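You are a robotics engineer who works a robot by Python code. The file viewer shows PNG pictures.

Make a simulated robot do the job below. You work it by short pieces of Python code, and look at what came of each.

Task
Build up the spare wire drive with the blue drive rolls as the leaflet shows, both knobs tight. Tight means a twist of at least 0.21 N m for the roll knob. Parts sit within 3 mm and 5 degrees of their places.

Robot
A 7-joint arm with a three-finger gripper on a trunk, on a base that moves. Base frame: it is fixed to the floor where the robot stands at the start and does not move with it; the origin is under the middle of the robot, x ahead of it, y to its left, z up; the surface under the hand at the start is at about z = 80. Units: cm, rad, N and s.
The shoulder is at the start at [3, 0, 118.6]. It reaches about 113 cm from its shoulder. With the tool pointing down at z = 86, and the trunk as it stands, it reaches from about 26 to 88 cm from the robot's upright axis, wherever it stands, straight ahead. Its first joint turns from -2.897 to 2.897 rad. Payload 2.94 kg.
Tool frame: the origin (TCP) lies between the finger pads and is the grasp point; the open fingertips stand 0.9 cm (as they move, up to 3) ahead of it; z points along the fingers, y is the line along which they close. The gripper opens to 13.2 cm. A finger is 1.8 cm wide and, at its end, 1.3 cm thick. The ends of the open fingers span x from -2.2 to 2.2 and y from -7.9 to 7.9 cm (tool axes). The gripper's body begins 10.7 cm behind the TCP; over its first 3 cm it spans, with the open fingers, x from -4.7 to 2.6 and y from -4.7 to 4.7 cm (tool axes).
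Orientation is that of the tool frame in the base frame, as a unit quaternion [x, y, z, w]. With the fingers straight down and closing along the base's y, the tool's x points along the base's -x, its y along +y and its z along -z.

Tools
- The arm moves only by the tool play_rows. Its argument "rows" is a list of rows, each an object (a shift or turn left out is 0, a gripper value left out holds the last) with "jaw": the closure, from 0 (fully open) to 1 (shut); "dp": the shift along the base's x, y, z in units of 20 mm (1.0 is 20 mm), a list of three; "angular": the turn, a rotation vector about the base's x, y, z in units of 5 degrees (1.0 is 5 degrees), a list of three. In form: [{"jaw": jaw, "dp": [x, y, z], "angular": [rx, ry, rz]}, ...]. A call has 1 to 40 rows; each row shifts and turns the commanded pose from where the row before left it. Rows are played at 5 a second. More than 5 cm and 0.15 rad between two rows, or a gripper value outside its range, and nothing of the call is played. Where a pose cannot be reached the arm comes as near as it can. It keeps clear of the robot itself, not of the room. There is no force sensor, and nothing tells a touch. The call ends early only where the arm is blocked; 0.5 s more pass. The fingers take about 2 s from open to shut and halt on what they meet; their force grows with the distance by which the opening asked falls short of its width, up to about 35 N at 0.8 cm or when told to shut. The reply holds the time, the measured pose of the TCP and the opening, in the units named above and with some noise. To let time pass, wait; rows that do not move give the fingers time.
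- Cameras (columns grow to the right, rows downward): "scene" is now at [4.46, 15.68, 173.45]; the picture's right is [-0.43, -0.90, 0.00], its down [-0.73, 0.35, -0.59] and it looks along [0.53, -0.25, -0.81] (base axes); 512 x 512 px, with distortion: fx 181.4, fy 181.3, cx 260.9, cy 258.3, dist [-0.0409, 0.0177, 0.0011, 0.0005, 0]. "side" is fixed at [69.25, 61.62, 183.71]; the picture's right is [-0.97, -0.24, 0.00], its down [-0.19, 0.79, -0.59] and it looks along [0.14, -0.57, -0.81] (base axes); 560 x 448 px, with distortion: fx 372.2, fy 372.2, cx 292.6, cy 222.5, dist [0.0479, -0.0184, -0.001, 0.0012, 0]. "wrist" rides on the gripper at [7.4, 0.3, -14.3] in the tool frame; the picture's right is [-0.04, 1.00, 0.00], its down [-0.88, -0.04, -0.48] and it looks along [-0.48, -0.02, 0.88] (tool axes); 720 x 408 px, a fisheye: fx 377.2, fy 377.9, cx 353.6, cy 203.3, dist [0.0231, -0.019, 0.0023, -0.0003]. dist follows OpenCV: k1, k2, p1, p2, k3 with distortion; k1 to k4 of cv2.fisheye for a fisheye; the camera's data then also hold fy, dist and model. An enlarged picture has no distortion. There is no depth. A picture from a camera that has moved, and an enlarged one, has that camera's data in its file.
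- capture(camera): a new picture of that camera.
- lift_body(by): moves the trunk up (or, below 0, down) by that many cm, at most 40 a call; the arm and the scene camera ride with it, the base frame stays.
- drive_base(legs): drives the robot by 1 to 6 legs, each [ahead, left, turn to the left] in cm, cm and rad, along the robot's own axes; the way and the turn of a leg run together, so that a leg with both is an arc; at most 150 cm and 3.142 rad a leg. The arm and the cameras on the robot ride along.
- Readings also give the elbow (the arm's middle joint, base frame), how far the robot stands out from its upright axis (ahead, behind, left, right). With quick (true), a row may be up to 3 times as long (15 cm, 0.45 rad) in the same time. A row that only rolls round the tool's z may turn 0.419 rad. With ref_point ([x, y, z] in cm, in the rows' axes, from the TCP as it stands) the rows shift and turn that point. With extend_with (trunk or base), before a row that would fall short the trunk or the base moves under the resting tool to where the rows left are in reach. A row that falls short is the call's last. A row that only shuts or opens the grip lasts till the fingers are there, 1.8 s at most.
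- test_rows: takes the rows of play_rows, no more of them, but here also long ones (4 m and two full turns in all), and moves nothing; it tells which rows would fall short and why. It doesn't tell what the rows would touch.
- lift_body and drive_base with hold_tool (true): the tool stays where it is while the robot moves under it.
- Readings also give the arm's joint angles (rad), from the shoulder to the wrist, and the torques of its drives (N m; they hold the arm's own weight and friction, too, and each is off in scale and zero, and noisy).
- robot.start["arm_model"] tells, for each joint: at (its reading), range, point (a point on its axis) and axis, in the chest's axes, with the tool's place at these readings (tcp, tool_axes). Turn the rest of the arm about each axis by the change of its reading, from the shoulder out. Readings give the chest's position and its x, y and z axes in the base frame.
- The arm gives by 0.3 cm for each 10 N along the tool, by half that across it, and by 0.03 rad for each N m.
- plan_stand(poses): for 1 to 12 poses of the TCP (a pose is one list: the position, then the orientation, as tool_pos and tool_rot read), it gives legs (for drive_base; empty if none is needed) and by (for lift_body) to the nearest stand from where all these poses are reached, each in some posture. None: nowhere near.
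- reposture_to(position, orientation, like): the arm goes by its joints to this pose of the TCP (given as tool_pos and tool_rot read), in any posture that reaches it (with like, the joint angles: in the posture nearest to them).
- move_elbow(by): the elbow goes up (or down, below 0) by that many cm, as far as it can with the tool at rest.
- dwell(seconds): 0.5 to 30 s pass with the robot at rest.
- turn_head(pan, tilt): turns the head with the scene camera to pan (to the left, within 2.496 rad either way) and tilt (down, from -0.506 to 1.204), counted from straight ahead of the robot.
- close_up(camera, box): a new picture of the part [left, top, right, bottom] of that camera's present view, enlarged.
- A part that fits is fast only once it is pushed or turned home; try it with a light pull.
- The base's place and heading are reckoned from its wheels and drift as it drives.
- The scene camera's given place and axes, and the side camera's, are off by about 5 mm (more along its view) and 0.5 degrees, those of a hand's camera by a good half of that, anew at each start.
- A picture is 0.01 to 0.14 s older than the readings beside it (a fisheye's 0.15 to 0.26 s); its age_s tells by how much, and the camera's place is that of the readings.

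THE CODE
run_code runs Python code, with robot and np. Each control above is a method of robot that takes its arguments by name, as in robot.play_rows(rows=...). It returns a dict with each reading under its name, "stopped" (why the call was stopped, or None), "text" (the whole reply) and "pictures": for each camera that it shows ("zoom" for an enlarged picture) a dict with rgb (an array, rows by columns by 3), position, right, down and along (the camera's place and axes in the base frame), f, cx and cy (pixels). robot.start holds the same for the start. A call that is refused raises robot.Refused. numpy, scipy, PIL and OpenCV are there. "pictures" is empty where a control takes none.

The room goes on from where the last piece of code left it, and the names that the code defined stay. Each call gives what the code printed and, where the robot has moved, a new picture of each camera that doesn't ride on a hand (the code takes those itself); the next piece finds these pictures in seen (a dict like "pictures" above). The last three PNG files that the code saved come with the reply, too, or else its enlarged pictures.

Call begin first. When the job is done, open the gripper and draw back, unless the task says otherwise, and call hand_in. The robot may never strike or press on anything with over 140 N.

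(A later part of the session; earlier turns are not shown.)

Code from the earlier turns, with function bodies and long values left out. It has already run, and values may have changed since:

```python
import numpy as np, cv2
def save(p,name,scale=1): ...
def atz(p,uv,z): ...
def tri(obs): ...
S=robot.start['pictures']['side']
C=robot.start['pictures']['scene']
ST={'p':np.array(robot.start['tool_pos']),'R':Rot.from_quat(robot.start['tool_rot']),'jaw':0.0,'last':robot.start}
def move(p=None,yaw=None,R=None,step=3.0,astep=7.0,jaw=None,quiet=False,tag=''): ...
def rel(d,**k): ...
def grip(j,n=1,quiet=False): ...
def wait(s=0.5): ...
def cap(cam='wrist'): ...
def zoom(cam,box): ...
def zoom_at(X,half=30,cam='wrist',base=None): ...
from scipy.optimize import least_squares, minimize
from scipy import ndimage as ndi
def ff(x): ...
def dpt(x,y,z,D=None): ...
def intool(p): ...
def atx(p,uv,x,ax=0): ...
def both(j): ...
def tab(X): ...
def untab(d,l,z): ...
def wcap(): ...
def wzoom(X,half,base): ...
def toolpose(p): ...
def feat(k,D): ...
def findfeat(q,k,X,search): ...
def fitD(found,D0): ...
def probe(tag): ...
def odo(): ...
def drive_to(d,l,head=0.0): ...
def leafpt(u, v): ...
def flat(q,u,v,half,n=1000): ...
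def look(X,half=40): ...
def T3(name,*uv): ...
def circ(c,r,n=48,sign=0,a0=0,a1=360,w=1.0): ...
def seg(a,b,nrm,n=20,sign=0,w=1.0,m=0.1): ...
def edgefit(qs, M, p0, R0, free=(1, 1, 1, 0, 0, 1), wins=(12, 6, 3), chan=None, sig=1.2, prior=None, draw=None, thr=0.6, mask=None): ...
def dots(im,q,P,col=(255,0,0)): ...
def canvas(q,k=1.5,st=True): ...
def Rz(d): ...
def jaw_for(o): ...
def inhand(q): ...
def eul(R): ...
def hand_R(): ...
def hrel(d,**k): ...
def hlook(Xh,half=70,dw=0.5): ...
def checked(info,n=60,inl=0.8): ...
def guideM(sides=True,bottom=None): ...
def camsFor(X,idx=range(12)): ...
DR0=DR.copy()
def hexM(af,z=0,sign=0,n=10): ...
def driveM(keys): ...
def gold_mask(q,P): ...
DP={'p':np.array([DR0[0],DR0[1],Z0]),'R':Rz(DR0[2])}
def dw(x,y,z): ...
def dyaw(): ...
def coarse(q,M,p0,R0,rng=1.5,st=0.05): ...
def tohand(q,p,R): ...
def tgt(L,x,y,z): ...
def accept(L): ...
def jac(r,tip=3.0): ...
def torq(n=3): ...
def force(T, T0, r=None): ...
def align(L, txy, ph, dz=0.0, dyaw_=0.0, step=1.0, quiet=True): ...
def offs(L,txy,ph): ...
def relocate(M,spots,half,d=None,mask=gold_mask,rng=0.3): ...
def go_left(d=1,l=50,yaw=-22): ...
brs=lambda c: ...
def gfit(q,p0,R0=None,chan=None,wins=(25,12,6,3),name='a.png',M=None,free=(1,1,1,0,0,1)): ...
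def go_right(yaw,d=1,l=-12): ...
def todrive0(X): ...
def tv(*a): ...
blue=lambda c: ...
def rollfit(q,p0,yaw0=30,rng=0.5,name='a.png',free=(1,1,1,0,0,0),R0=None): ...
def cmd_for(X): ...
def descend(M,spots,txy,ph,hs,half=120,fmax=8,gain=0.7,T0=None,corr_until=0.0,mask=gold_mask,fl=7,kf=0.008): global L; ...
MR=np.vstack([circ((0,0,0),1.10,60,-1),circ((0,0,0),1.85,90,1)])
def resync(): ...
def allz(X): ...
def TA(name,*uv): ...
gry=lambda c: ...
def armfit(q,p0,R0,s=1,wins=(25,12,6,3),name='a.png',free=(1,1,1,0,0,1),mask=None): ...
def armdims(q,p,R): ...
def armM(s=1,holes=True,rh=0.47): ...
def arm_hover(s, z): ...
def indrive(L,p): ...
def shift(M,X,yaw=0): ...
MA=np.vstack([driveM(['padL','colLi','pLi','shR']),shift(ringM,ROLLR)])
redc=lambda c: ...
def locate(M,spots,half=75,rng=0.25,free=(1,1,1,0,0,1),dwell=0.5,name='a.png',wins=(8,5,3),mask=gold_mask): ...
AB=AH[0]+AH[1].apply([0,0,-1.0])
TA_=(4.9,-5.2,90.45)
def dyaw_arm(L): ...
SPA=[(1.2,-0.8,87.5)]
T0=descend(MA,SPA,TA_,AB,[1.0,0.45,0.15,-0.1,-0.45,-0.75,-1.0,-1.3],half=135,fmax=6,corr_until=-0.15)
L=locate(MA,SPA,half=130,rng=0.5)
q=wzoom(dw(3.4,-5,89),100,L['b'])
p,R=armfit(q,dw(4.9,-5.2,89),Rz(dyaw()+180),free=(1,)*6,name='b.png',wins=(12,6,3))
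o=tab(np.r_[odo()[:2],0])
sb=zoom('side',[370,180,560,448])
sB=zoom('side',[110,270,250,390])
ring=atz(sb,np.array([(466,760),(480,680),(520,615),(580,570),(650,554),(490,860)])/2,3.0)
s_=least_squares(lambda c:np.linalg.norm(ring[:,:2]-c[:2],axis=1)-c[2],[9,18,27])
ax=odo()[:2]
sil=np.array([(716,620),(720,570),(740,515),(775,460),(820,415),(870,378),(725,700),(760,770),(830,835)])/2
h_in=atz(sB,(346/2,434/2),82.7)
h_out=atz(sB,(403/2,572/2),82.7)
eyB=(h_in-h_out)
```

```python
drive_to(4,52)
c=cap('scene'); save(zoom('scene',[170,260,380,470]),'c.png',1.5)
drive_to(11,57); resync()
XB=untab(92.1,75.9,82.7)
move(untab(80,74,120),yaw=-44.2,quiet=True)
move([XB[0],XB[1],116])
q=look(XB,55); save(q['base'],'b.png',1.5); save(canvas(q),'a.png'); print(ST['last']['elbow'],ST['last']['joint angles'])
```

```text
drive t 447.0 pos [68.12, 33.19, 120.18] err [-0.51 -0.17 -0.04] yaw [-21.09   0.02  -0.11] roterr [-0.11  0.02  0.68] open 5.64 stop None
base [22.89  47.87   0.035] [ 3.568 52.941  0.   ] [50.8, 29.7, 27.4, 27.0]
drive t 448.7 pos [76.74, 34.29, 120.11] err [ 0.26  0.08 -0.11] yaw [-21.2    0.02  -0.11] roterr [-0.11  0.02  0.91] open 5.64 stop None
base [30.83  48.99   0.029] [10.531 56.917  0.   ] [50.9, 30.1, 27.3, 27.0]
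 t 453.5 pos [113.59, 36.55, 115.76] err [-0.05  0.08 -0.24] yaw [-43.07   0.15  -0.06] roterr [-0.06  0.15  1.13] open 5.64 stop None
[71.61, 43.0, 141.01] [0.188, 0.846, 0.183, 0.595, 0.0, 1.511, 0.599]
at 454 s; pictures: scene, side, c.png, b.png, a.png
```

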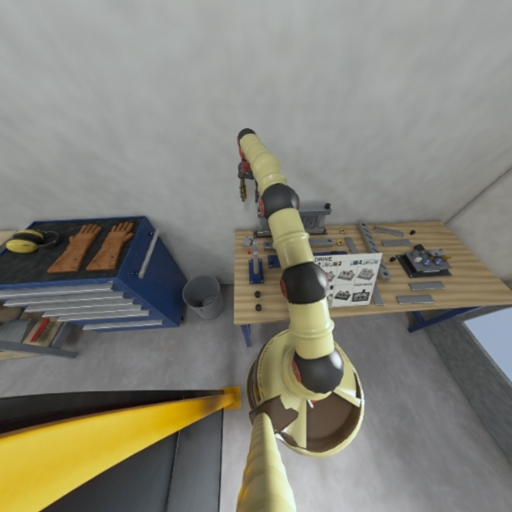

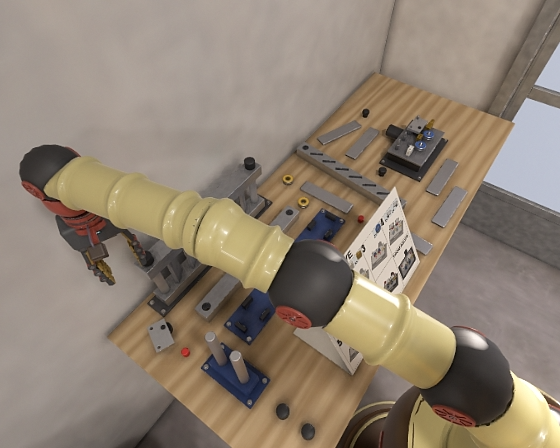

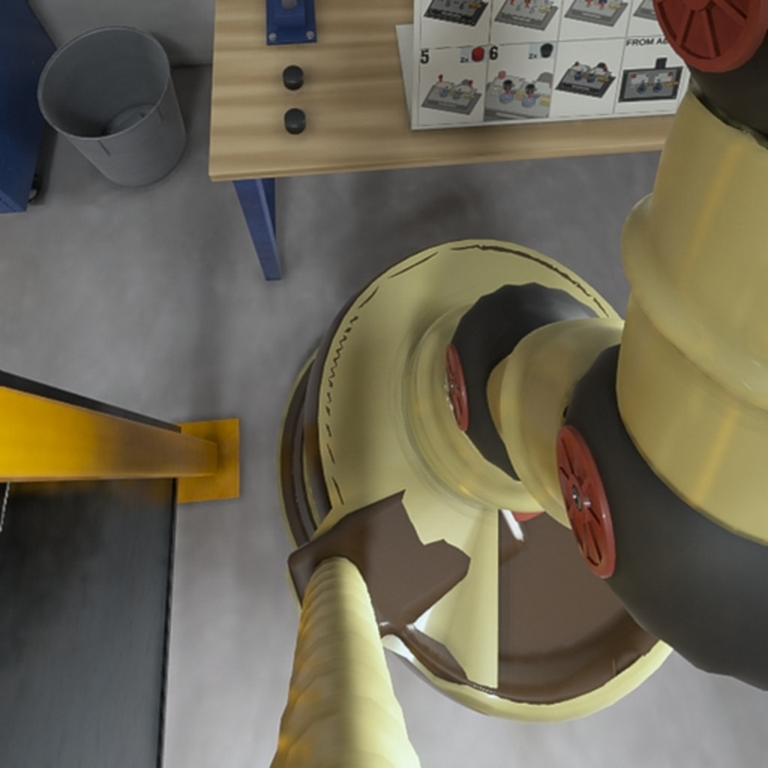

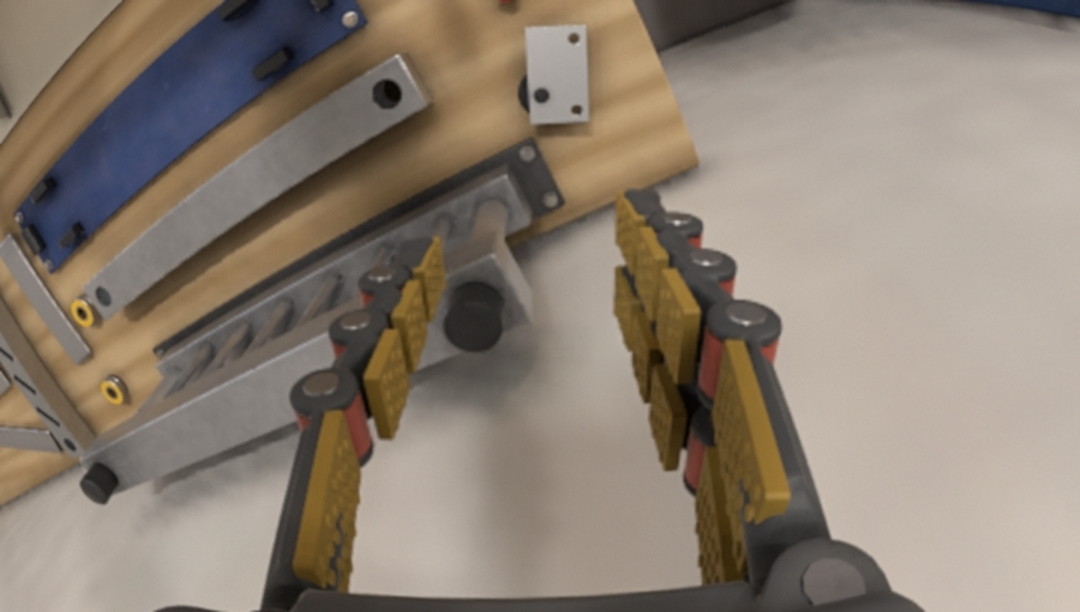

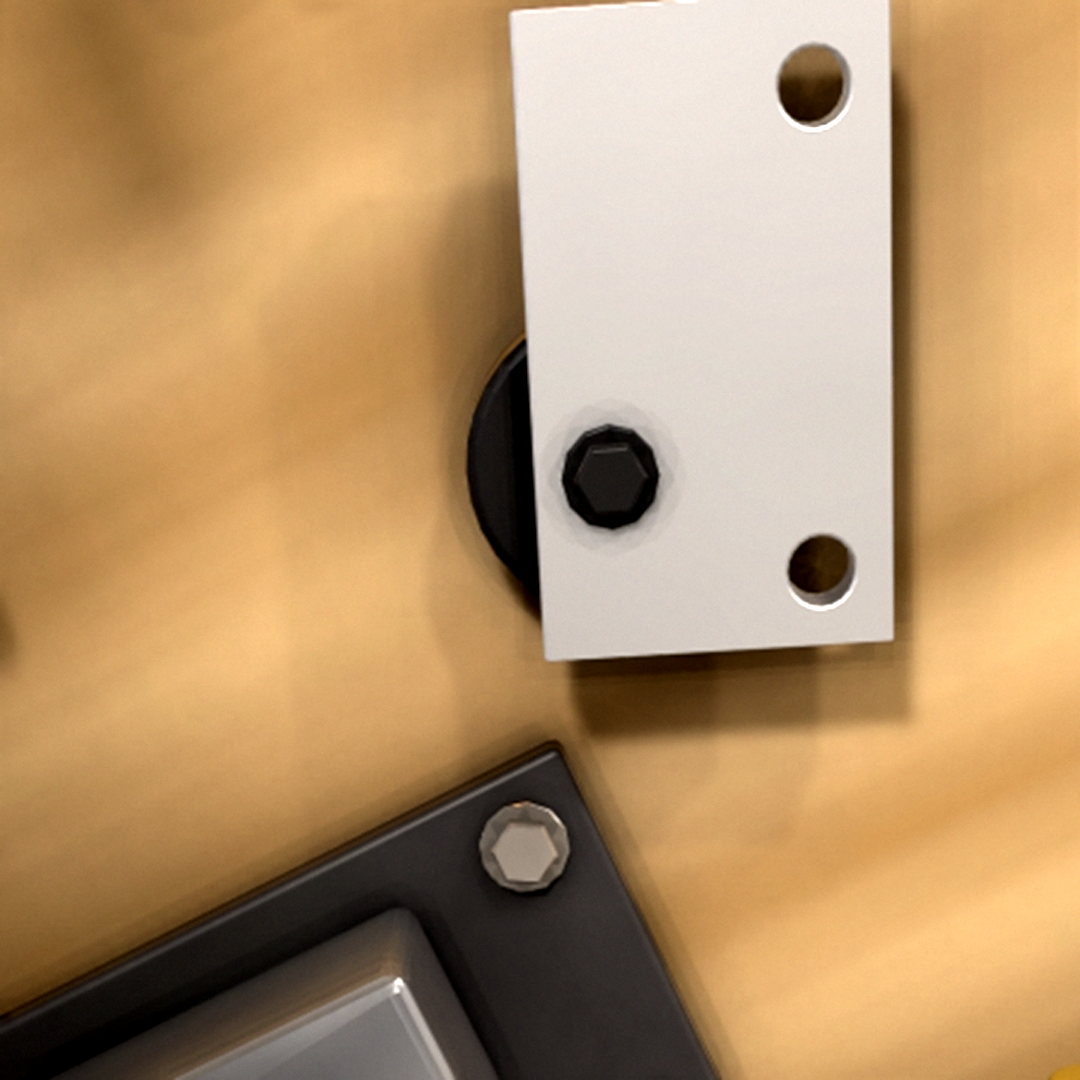

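```python
h_o=atz(q,(813/1.5,87/1.5),82.7); h_i=atz(q,(821/1.5,572/1.5),82.7); yB=np.degrees(np.arctan2(*(h_i-h_o)[[1,0]])); print(np.linalg.norm(h_i-h_o),yB)
pB,RBm=armfit(q,(h_o+h_i)/2,Rz(yB-90),s=-1,wins=(12,6,3))
GCl=np.array([1.45,0.5,0]); G=pB+RBm.apply(GCl); print('grip',tab(G))
b=q['base']
for nm,uv,z_ in [('bar front corner',(497,253),100.1),('bar back corner',(530,322),100.1),('knob',(472,323),103.5)]:
    X=atz(b,np.array(uv)/1.5,z_); print(nm,Rz(-yB).apply(X-G))
dB=G-untab(92.1,74.9,82.7); POSTS=[untab(71.7,70.9,105.2)+dB,untab(64.7,70.9,105.2)+dB]
def clear_posts():
    r=ST['last']; e=np.array(r['elbow']); w=np.array(r['tool_pos'])+[0,0,26.8]
    out=[]
    for P in POSTS+[untab(58.5,54,107)+dB]:
        t=np.clip((P-w)@(e-w)/np.sum((e-w)**2),0,1); out.append(round(float(np.linalg.norm(w+t*(e-w)-P)),1))
    print('forearm axis to posts, leaflet',out,'elbow',tab(e))
grip(jaw_for(6.1),quiet=True)
move([G[0],G[1],108],yaw=yB-1.0,quiet=True)
move([G[0],G[1],96],step=2); clear_posts()
q=hlook([0,0,-13.3],85); p,R=armfit(q,np.array([0,0,-13.1])-Rz(-90).apply(GCl),Rz(-90),s=-1,wins=(35,20,12,6,3)); print(p+R.apply(GCl))
save(q['base'],'b.png',1.5); save(zoom('side',[40,200,300,408]),'c.png',1.5)
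```

```text
6.049414174008807 -42.33917371042716
arm [114.16   41.264  82.931] [-132.41    0.     -0.  ] {'n': 164, 'med': 0.13, 'inl': 1.0}
grip [90.767 79.017 82.931]
bar front corner [ 7.628 -4.695 17.169]
bar back corner [12.358 -3.06  17.169]
knob [10.236 -6.125 20.569]
 t 458.5 pos [113.14, 40.16, 96.08] err [-0.41  0.3   0.08] yaw [-42.2    0.26  -0.02] roterr [-0.02  0.26  1.14] open 6.11 stop None
forearm axis to posts, leaflet [23.1, 25.5, 29.3] elbow [ 51.746  68.508 136.57 ]
arm [ -0.106   1.557 -13.213] [-90.28   0.    -0.  ] {'n': 188, 'med': 0.12, 'inl': 1.0}
[  0.387   0.104 -13.213]
at 459 s; pictures: scene, side, a.png, b.png, c.png
```

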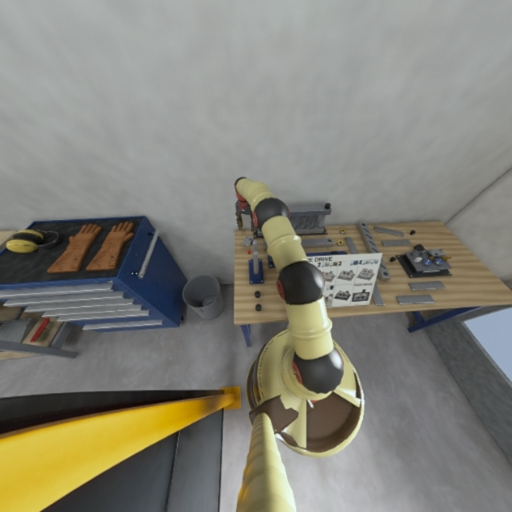

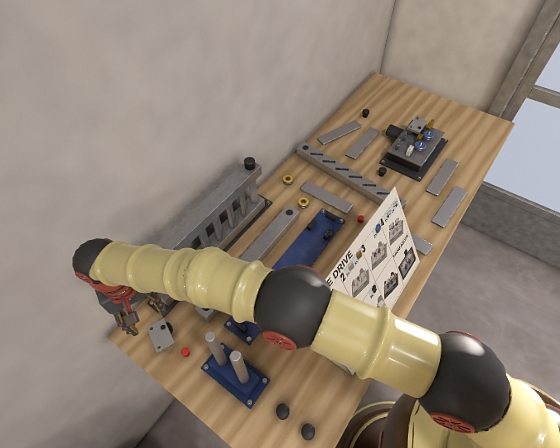

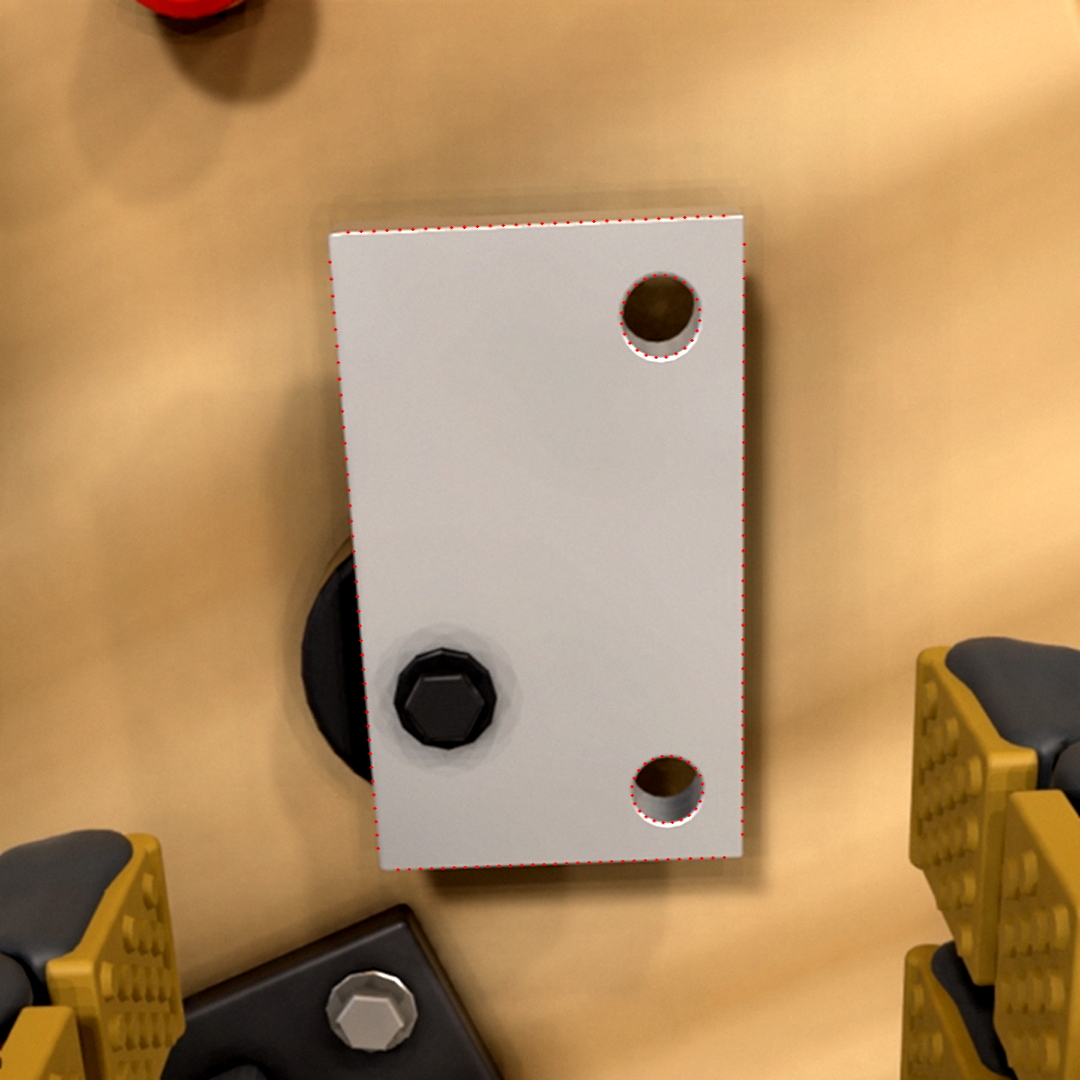

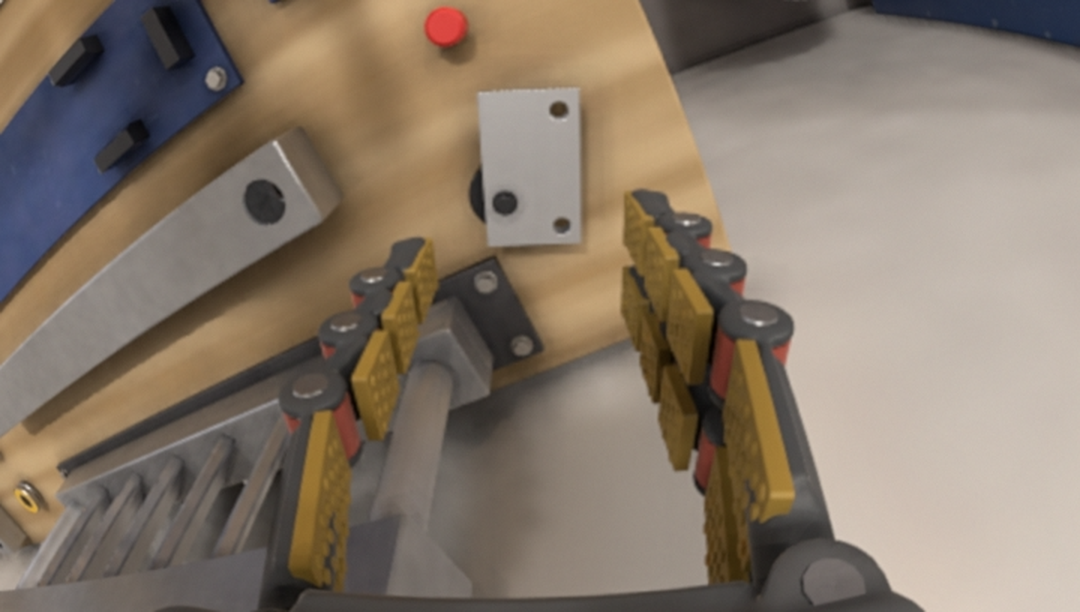

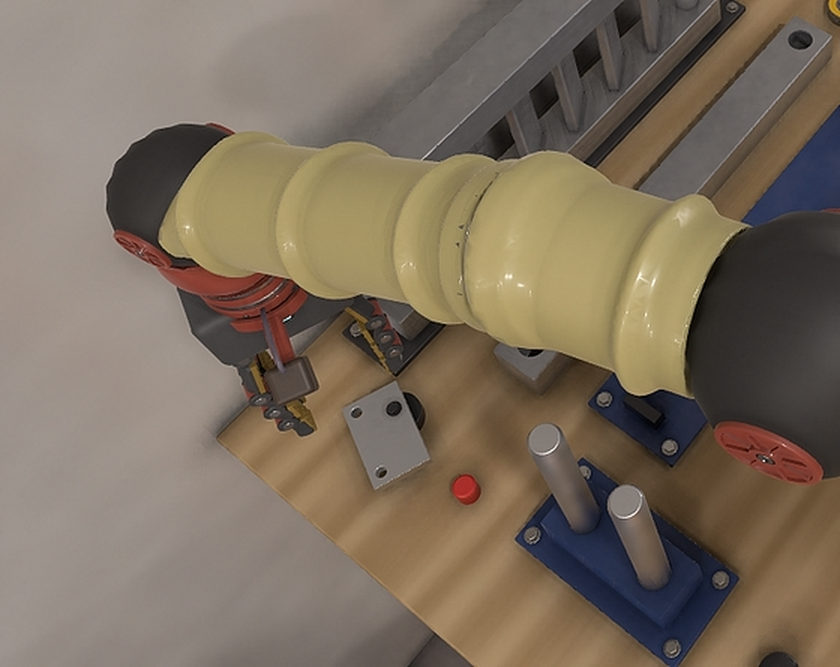

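```python
g=p+R.apply(GCl); p0=p-g
move(ST['p']+hand_R().apply([g[0],g[1],g[2]+4.3]),R=Rz(eul(R)[0]+90)*ST['R'],step=1.2,quiet=True); clear_posts()
q=hlook([-0.6,0,-4.3],110); p,R=armfit(q,p0+[0,0,-4.3],Rz(-90),s=-1); g=p+R.apply(GCl); print(g)
hrel([g[0],g[1],g[2]+2.5],step=0.6,quiet=True); T0=torq(2)
q=hlook([-0.9,0,-2.3],120,dw=0); p,R=armfit(q,p-g+[0,0,-2.5],R,s=-1); g=p+R.apply(GCl); print(g)
hrel([g[0],g[1],g[2]+2.08],step=0.3,quiet=True); print(force(torq(2),T0))
q=hlook([-0.9,0,-2.1],120,dw=0); p,R=armfit(q,p-g+[0,0,-2.08],R,s=-1); g=p+R.apply(GCl); print(g); assert -2.25<g[2]<-1.9 and abs(g[1])<0.25
grip(jaw_for(4.05)); print(force(torq(2),T0))
hrel([0,0,1.5],step=0.5); print(force(torq(2),T0))
q=hlook([-0.9,0,-2.1],120,dw=0); p,R=armfit(q,p,R,s=-1,free=(1,)*6,name='b.png',wins=(12,6,3)); clear_posts()
```

```text
forearm axis to posts, leaflet [16.4, 19.4, 24.5] elbow [ 53.307  68.914 131.36 ]
arm [-0.662  1.474 -4.288] [-89.79   0.    -0.  ] {'n': 188, 'med': 0.18, 'inl': 0.99}
[-0.157  0.026 -4.288]
arm [-0.553  1.373 -2.522] [-89.79   0.    -0.  ] {'n': 188, 'med': 0.2, 'inl': 0.99}
[-0.048 -0.075 -2.522]
[0.  0.1 0.1]
arm [-0.472  1.445 -2.061] [-89.78   0.    -0.  ] {'n': 187, 'med': 0.21, 'inl': 1.0}
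[ 0.034 -0.003 -2.061]
grip t 467.6 pos [113.6, 40.1, 85.02] err [-0.12  0.33  0.16] yaw [-42.56   0.36   0.02] roterr [0.02 0.36 1.06] open 4.88 stop None
[0.1 0.3 0.3]
 t 469.8 pos [113.37, 40.18, 86.3] err [-0.35  0.41 -0.06] yaw [-42.56   0.36   0.02] roterr [0.02 0.36 1.06] open 4.88 stop None
[ 0.   0.1 -2.4]
arm [-0.466  1.415 -2.112] [-89.96  -0.52   0.05] {'n': 186, 'med': 0.11, 'inl': 1.0}
forearm axis to posts, leaflet [15.6, 18.7, 24.0] elbow [ 53.688  68.958 130.72 ]
at 471 s; pictures: scene, side, a.png, b.png
```

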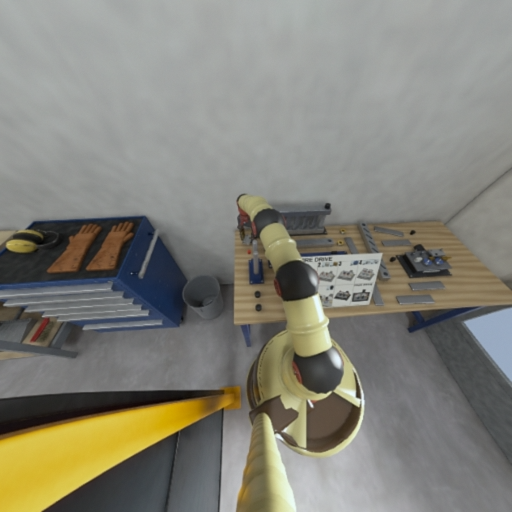

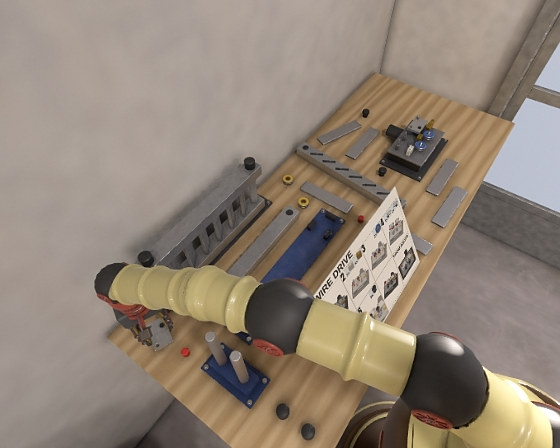

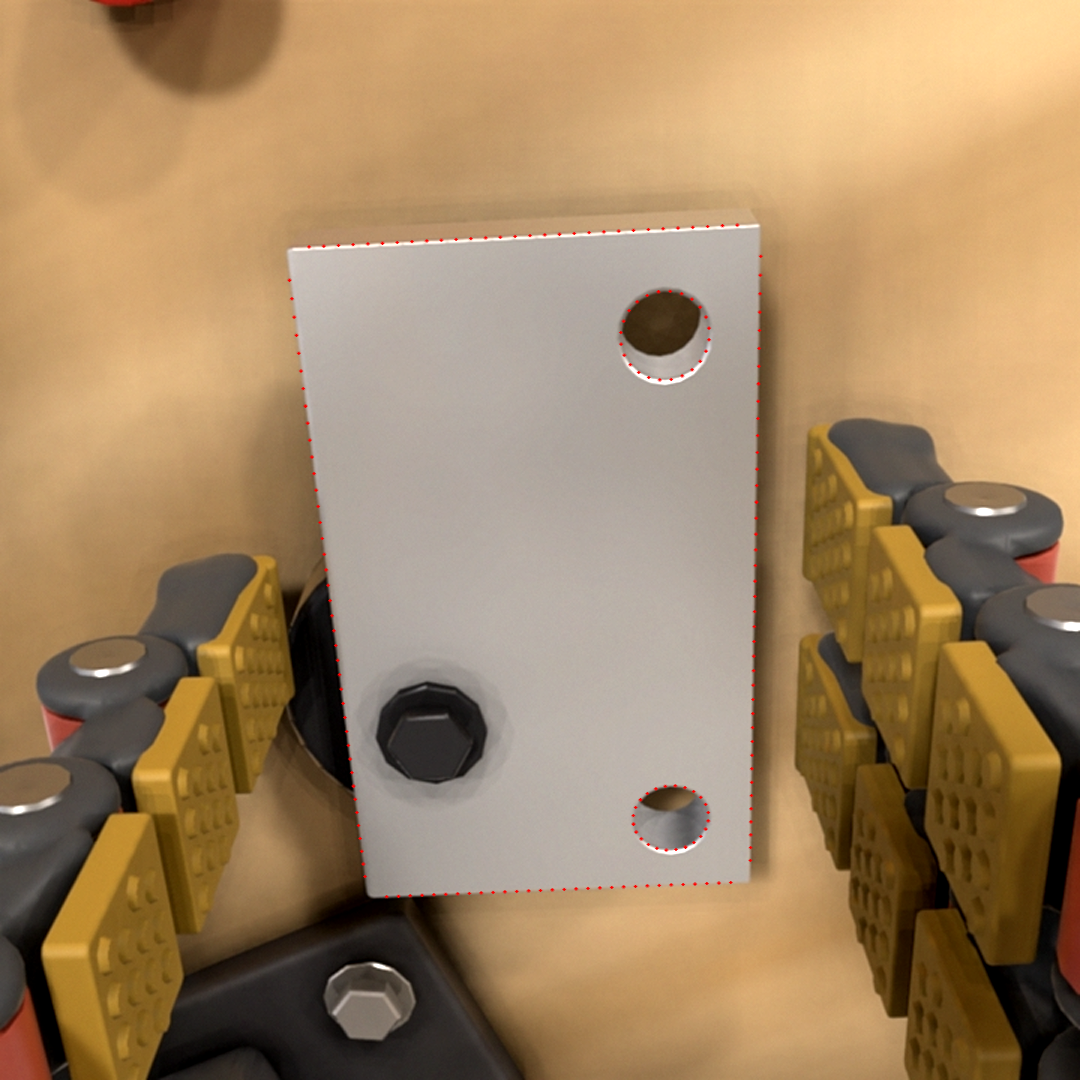

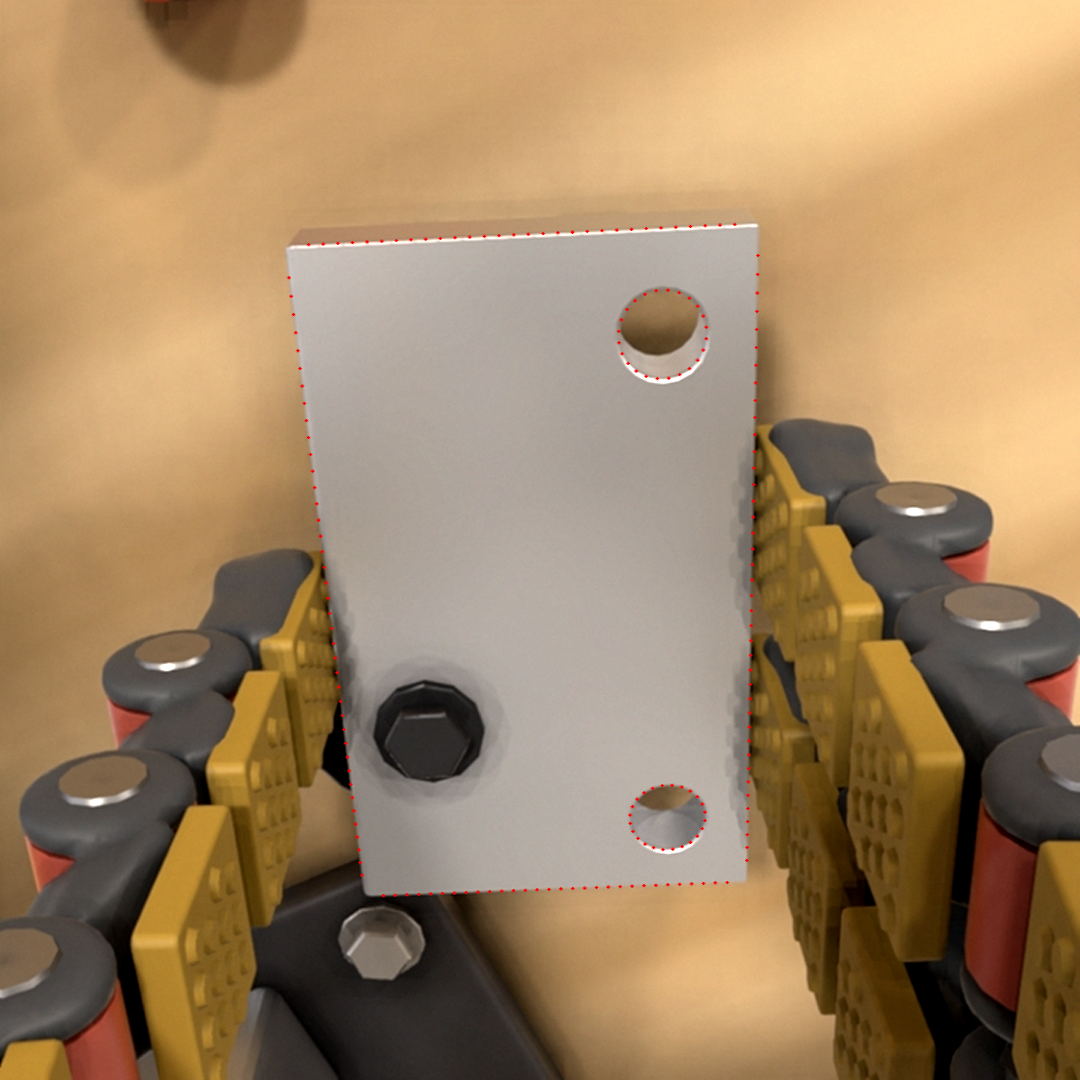

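```python
AH=(p.copy(),R)
rel([0,0,117-ST['p'][2]],step=2,quiet=True)
move(untab(56,62,119),yaw=-60,step=2,quiet=True)
drive_to(4,50); drive_to(5,-22); resync()
X,yaw=arm_hover(-1,113); print(X,yaw)
move(X,yaw=yaw-1,step=2,quiet=True)
move([X[0],X[1],103],step=2); wait()
b=wcap(); save(b,'b.png',1.5)
def blobs(b,z):
    m=(blue(b['rgb'].astype(float))>70); m=ndi.binary_fill_holes(ndi.binary_closing(m)); lab,n=ndi.label(m); out=[]
    for i in range(1,n+1):
        ys,xs=np.nonzero(lab==i)
        if len(xs)>250: out.append((len(xs),atz(b,(xs.mean(),ys.mean()),z)))
    return out
for n_,X_ in blobs(b,87.8): print(n_,DP['R'].inv().apply(X_-DP['p']))
```

```text
drive t 480.8 pos [66.12, 33.33, 119.06] err [-0.46  0.36  0.06] yaw [-59.08   0.11  -0.2 ] roterr [-0.2   0.11  0.75] open 4.88 stop None
base [22.39  44.93   0.032] [ 4.191 50.025  0.   ] [49.0, 28.7, 27.4, 27.3]
drive t 485.5 pos [40.26, -33.28, 119.05] err [-0.51  0.13  0.05] yaw [-58.57   0.16  -0.04] roterr [-0.04  0.16  0.52] open 4.88 stop None
base [ -3.57  -22.03    0.045] [  4.829 -21.789   0.   ] [49.0, 30.2, 27.4, 27.0]
[ 56.395 -52.428 113.   ] -110.28000000000003
 t 490.8 pos [56.05, -52.35, 103.03] err [-0.35  0.08  0.03] yaw [-110.52    0.     -0.  ] roterr [-0.    0.    0.76] open 4.88 stop None
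426 [-2.828  4.344  2.073]
at 491 s; pictures: scene, side, b.png
```

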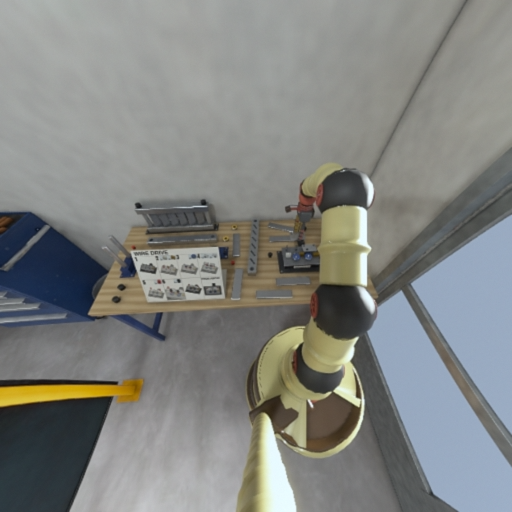

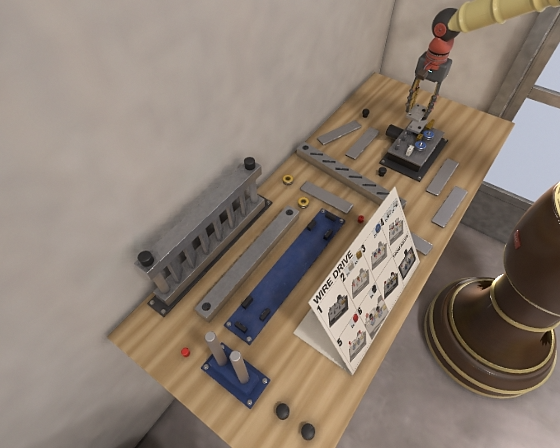

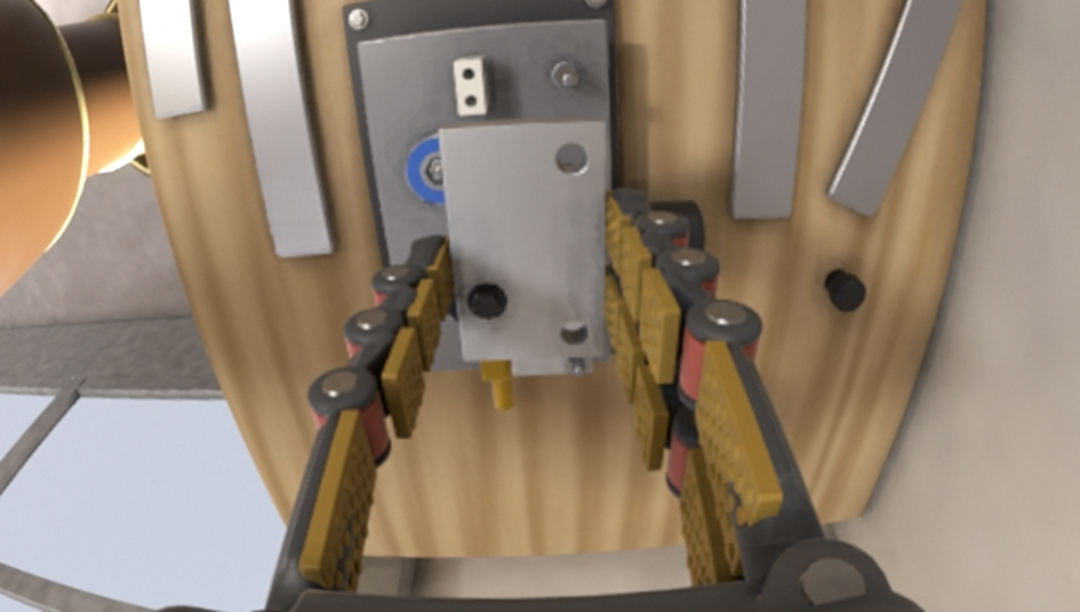

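```python
hrel([-7,-1,-5],step=2,quiet=True)
Mc=driveM(['colL','pL','padL','colLi','pLi','shL'])
wait(); b=wcap(); save(b,'b.png',1.5)
for n_,X_ in blobs(b,87.8): print(n_,DP['R'].inv().apply(X_-DP['p']))
L=locate(np.vstack([driveM(['colL','pL']),shift(guideM(),(0,8,88.3),90)]),[(1.5,7.5,87)],half=100,rng=2.0); print(L['p'],eul(L['R']),L['info'])
```

```text
941 [-1.663 -2.753  2.073]
[ 50.563 -56.906  85.98 ] [-20.18   0.    -0.  ] {'n': 157, 'med': 1.49, 'inl': 0.5}
at 494 s; pictures: scene, side, b.png, a.png
```

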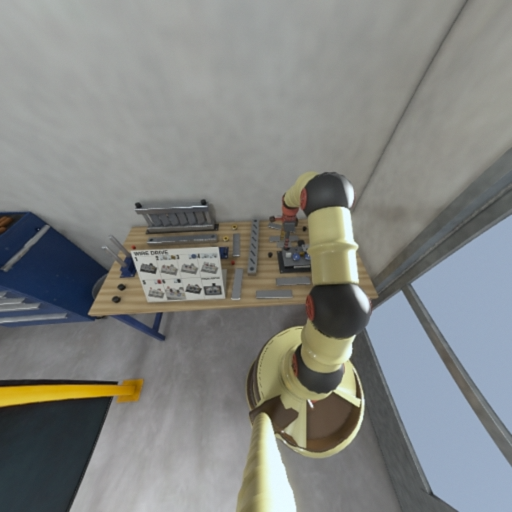

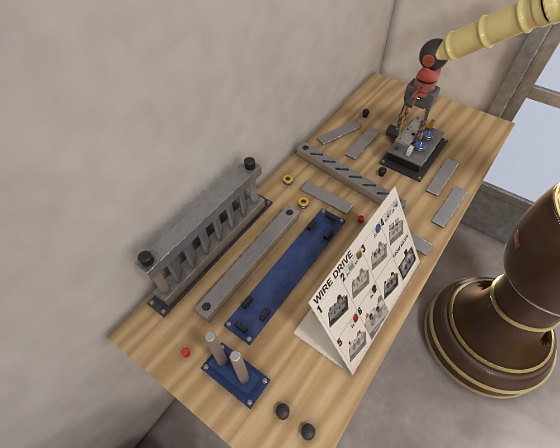

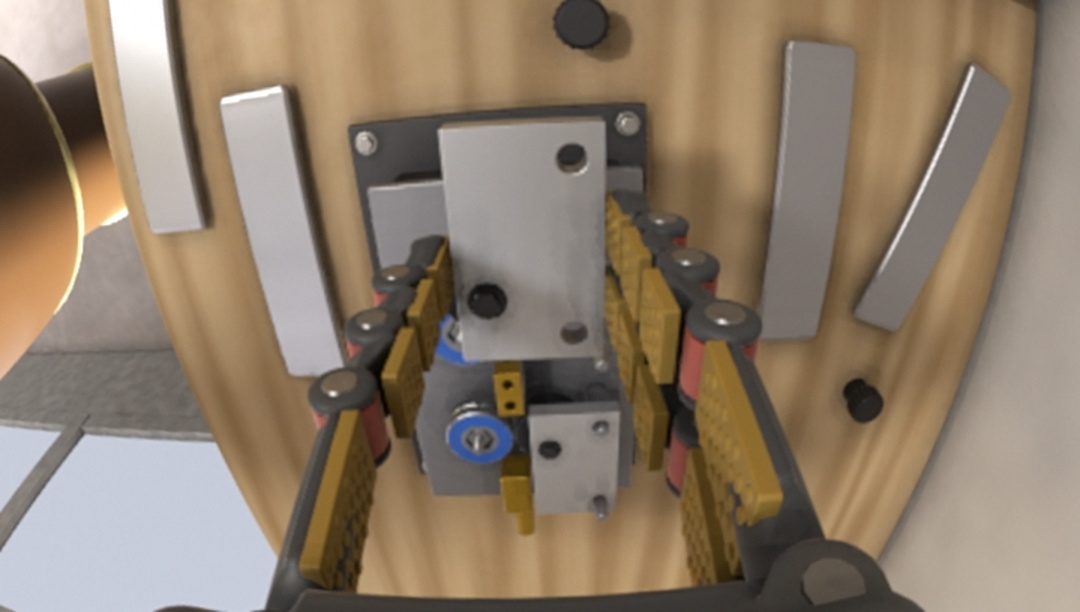

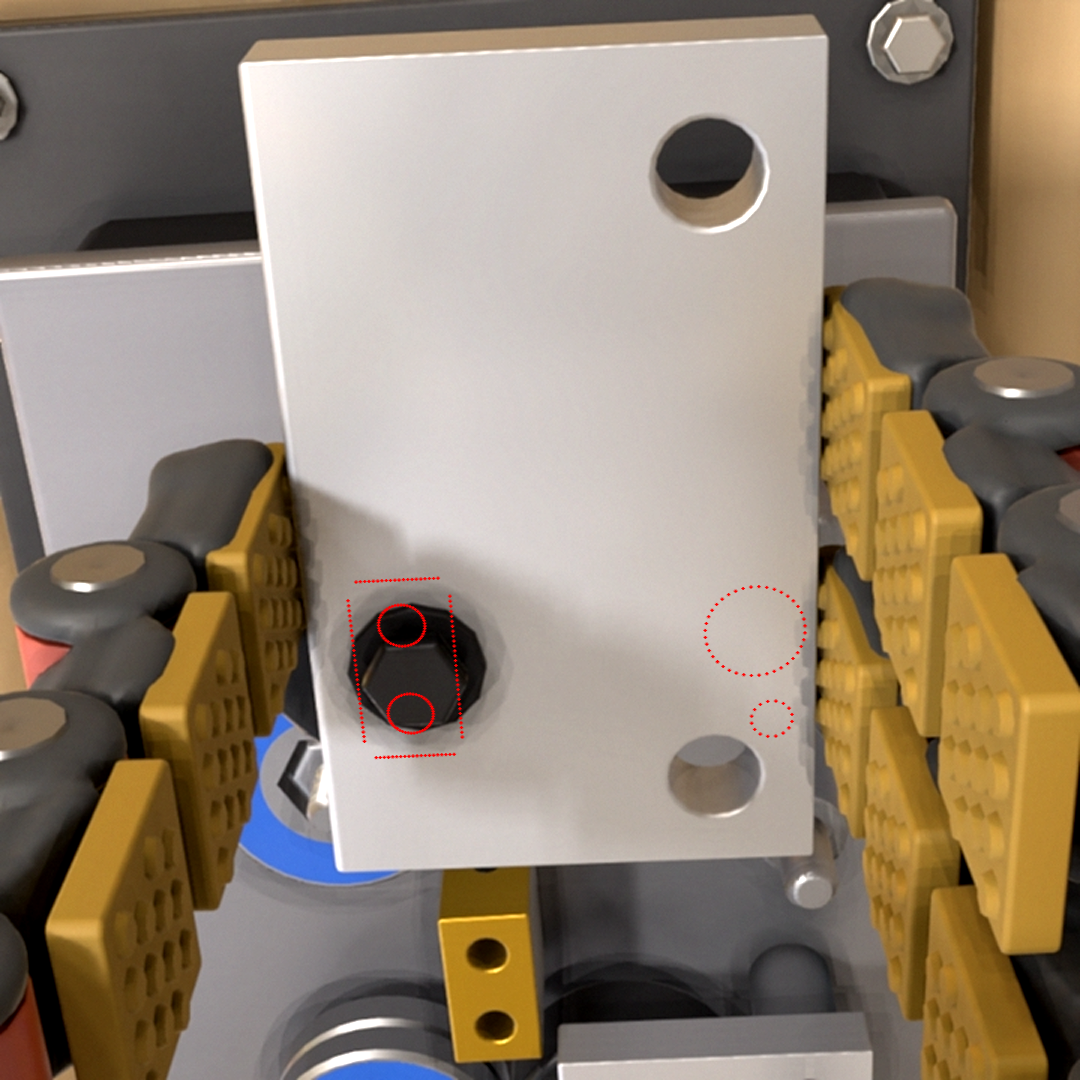

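```python
DP['p']=DP['p']+DP['R'].apply([0.36,0.9,0])
hrel([11.5,1,0],step=2,quiet=True)
L=locate(Mc,[(1.5,6,87)],half=105,rng=1.0); print(L['p'],eul(L['R']),L['info']); save(L['b'],'b.png',1.5)
```

```text
[ 52.172 -54.99   85.616] [-19.44   0.    -0.  ] {'n': 96, 'med': 0.29, 'inl': 0.94}
at 496 s; pictures: scene, side, a.png, b.png
```

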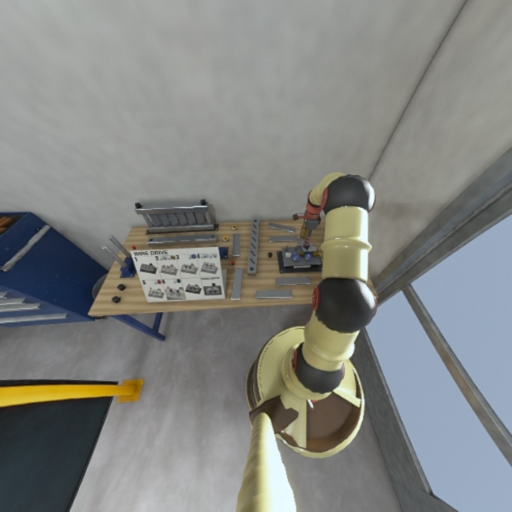

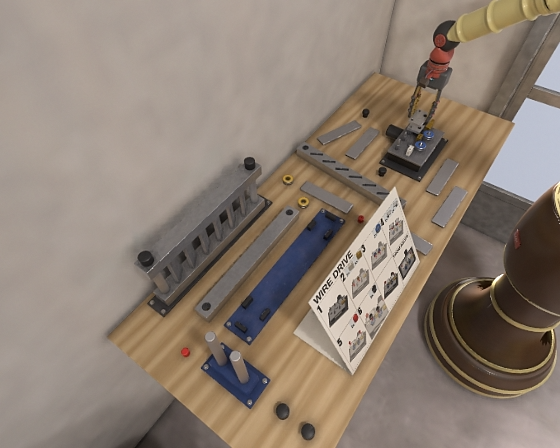

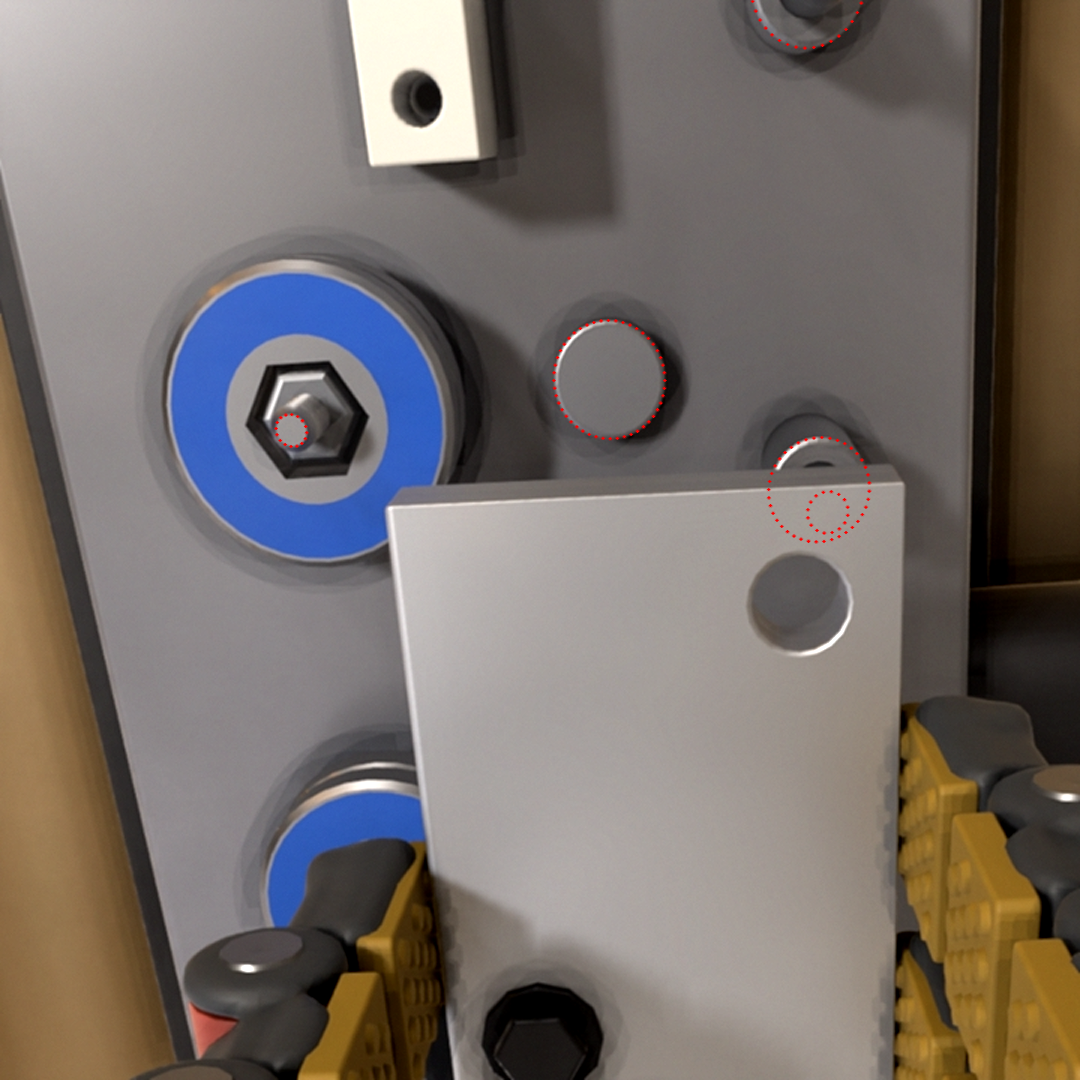

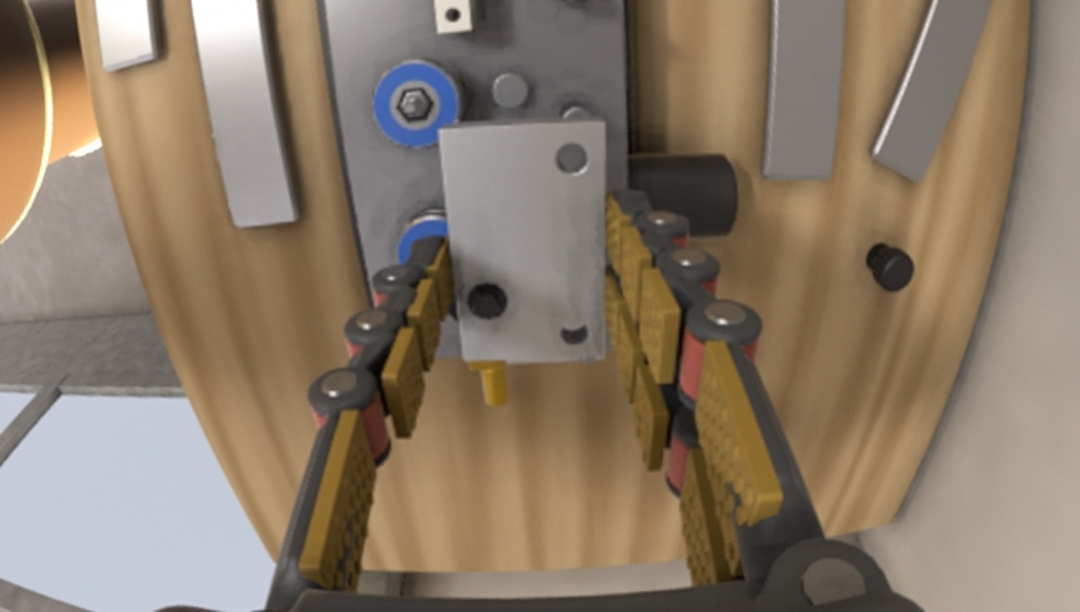

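```python
accept(L)
hrel([-2.3,0,0],step=2,quiet=True)
L=locate(driveM(['colL','pL','padL','shL']),[(1.5,6,87)],half=115,rng=0.4); accept(L); print(L['p'],eul(L['R']),L['info']); q=L['qs'][0]
p,R,info=edgefit(q,MR,dw(-2.04,3.6,87.85),Rz(0),free=(1,1,0,0,0,0),chan=blue,thr=2); ROLLL=indrive(L,p); print('roll',ROLLL,info)
p,R,info=edgefit(q,guideM(),dw(0,8,88.35),Rz(dyaw()+90)); GUIDEW=indrive(L,p); GWy=eul(R)[0]-dyaw(); print('guide',GUIDEW,GWy,info)
# plate edges from the stored views
def edgecal(a,b_,nr,sign=0):
    a=np.array(a,float);b_=np.array(b_,float); qs=[]
    for t in (0.2,0.5,0.8): qs+=allz(dpt(*(a+t*(b_-a)),DR0))
    qs=list({id(q['rgb']):q for q in qs}.values())
    p0=np.array([DR0[0],DR0[1],0]); p,R,info=edgefit(qs,seg(a,b_,nr,40,sign),p0,Rz(DR0[2]),free=(1,1,1,0,0,0),wins=(15,8,4,3),prior=[1,1,1,1,1,1],chan=redc)
    d=Rz(-DR0[2]).apply(p-p0); print(len(qs),a+d,info)
edgecal((-6.3,11,85.7),(7.2,11,85.7),(0,1,0)); edgecal((7.2,-2,85.7),(7.2,11,85.7),(1,0,0)); edgecal((-6.35,-2,85.7),(-6.35,11,85.7),(-1,0,0))
q=hlook([-0.9,0,-2.1],120,dw=0); AH=armfit(q,*AH,s=-1,free=(1,)*6,name='c.png',wins=(12,6,3))
AB=AH[0]+AH[1].apply([0,0,-1.0]); TA_=(4.9,5.2,90.45)
e,h=offs(L,TA_,AB); align(L,TA_,AB,dz=-(h-2.2),dyaw_=dyaw_arm(L))
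wait(); b=wcap(); save(b,'b.png',1.5); save(canvas(wzoom(dw(1.5,5,87.5),140,b)),'c.png')
```

```text
[ 52.034 -55.057  85.7  ] [-19.38   0.    -0.  ] {'n': 80, 'med': 0.88, 'inl': 0.65}
roll [-2.066  3.544 87.85 ] {'n': 117, 'med': 0.08, 'inl': 0.99}
guide [ 0.011  7.951 88.225] 90.08999999999999 {'n': 196, 'med': 0.37, 'inl': 0.99}
19 [-6.3 11.  85.7] {'n': 351, 'med': 1.5, 'inl': 0.53}
23 [ 7.414 -2.002 85.495] {'n': 504, 'med': 0.5, 'inl': 0.91}
8 [-6.35 -2.   85.7 ] {'n': 138, 'med': 1.15, 'inl': 0.68}
arm [-0.452  1.414 -2.149] [-90.    -0.79   0.1 ] {'n': 187, 'med': 0.19, 'inl': 0.96}
  off [-3.297  0.673] height 4.237 yaw [91.18 -0.02  0.06] {'n': 80, 'med': 0.88, 'inl': 0.65}
at 499 s; pictures: scene, side, a.png, b.png, c.png
```

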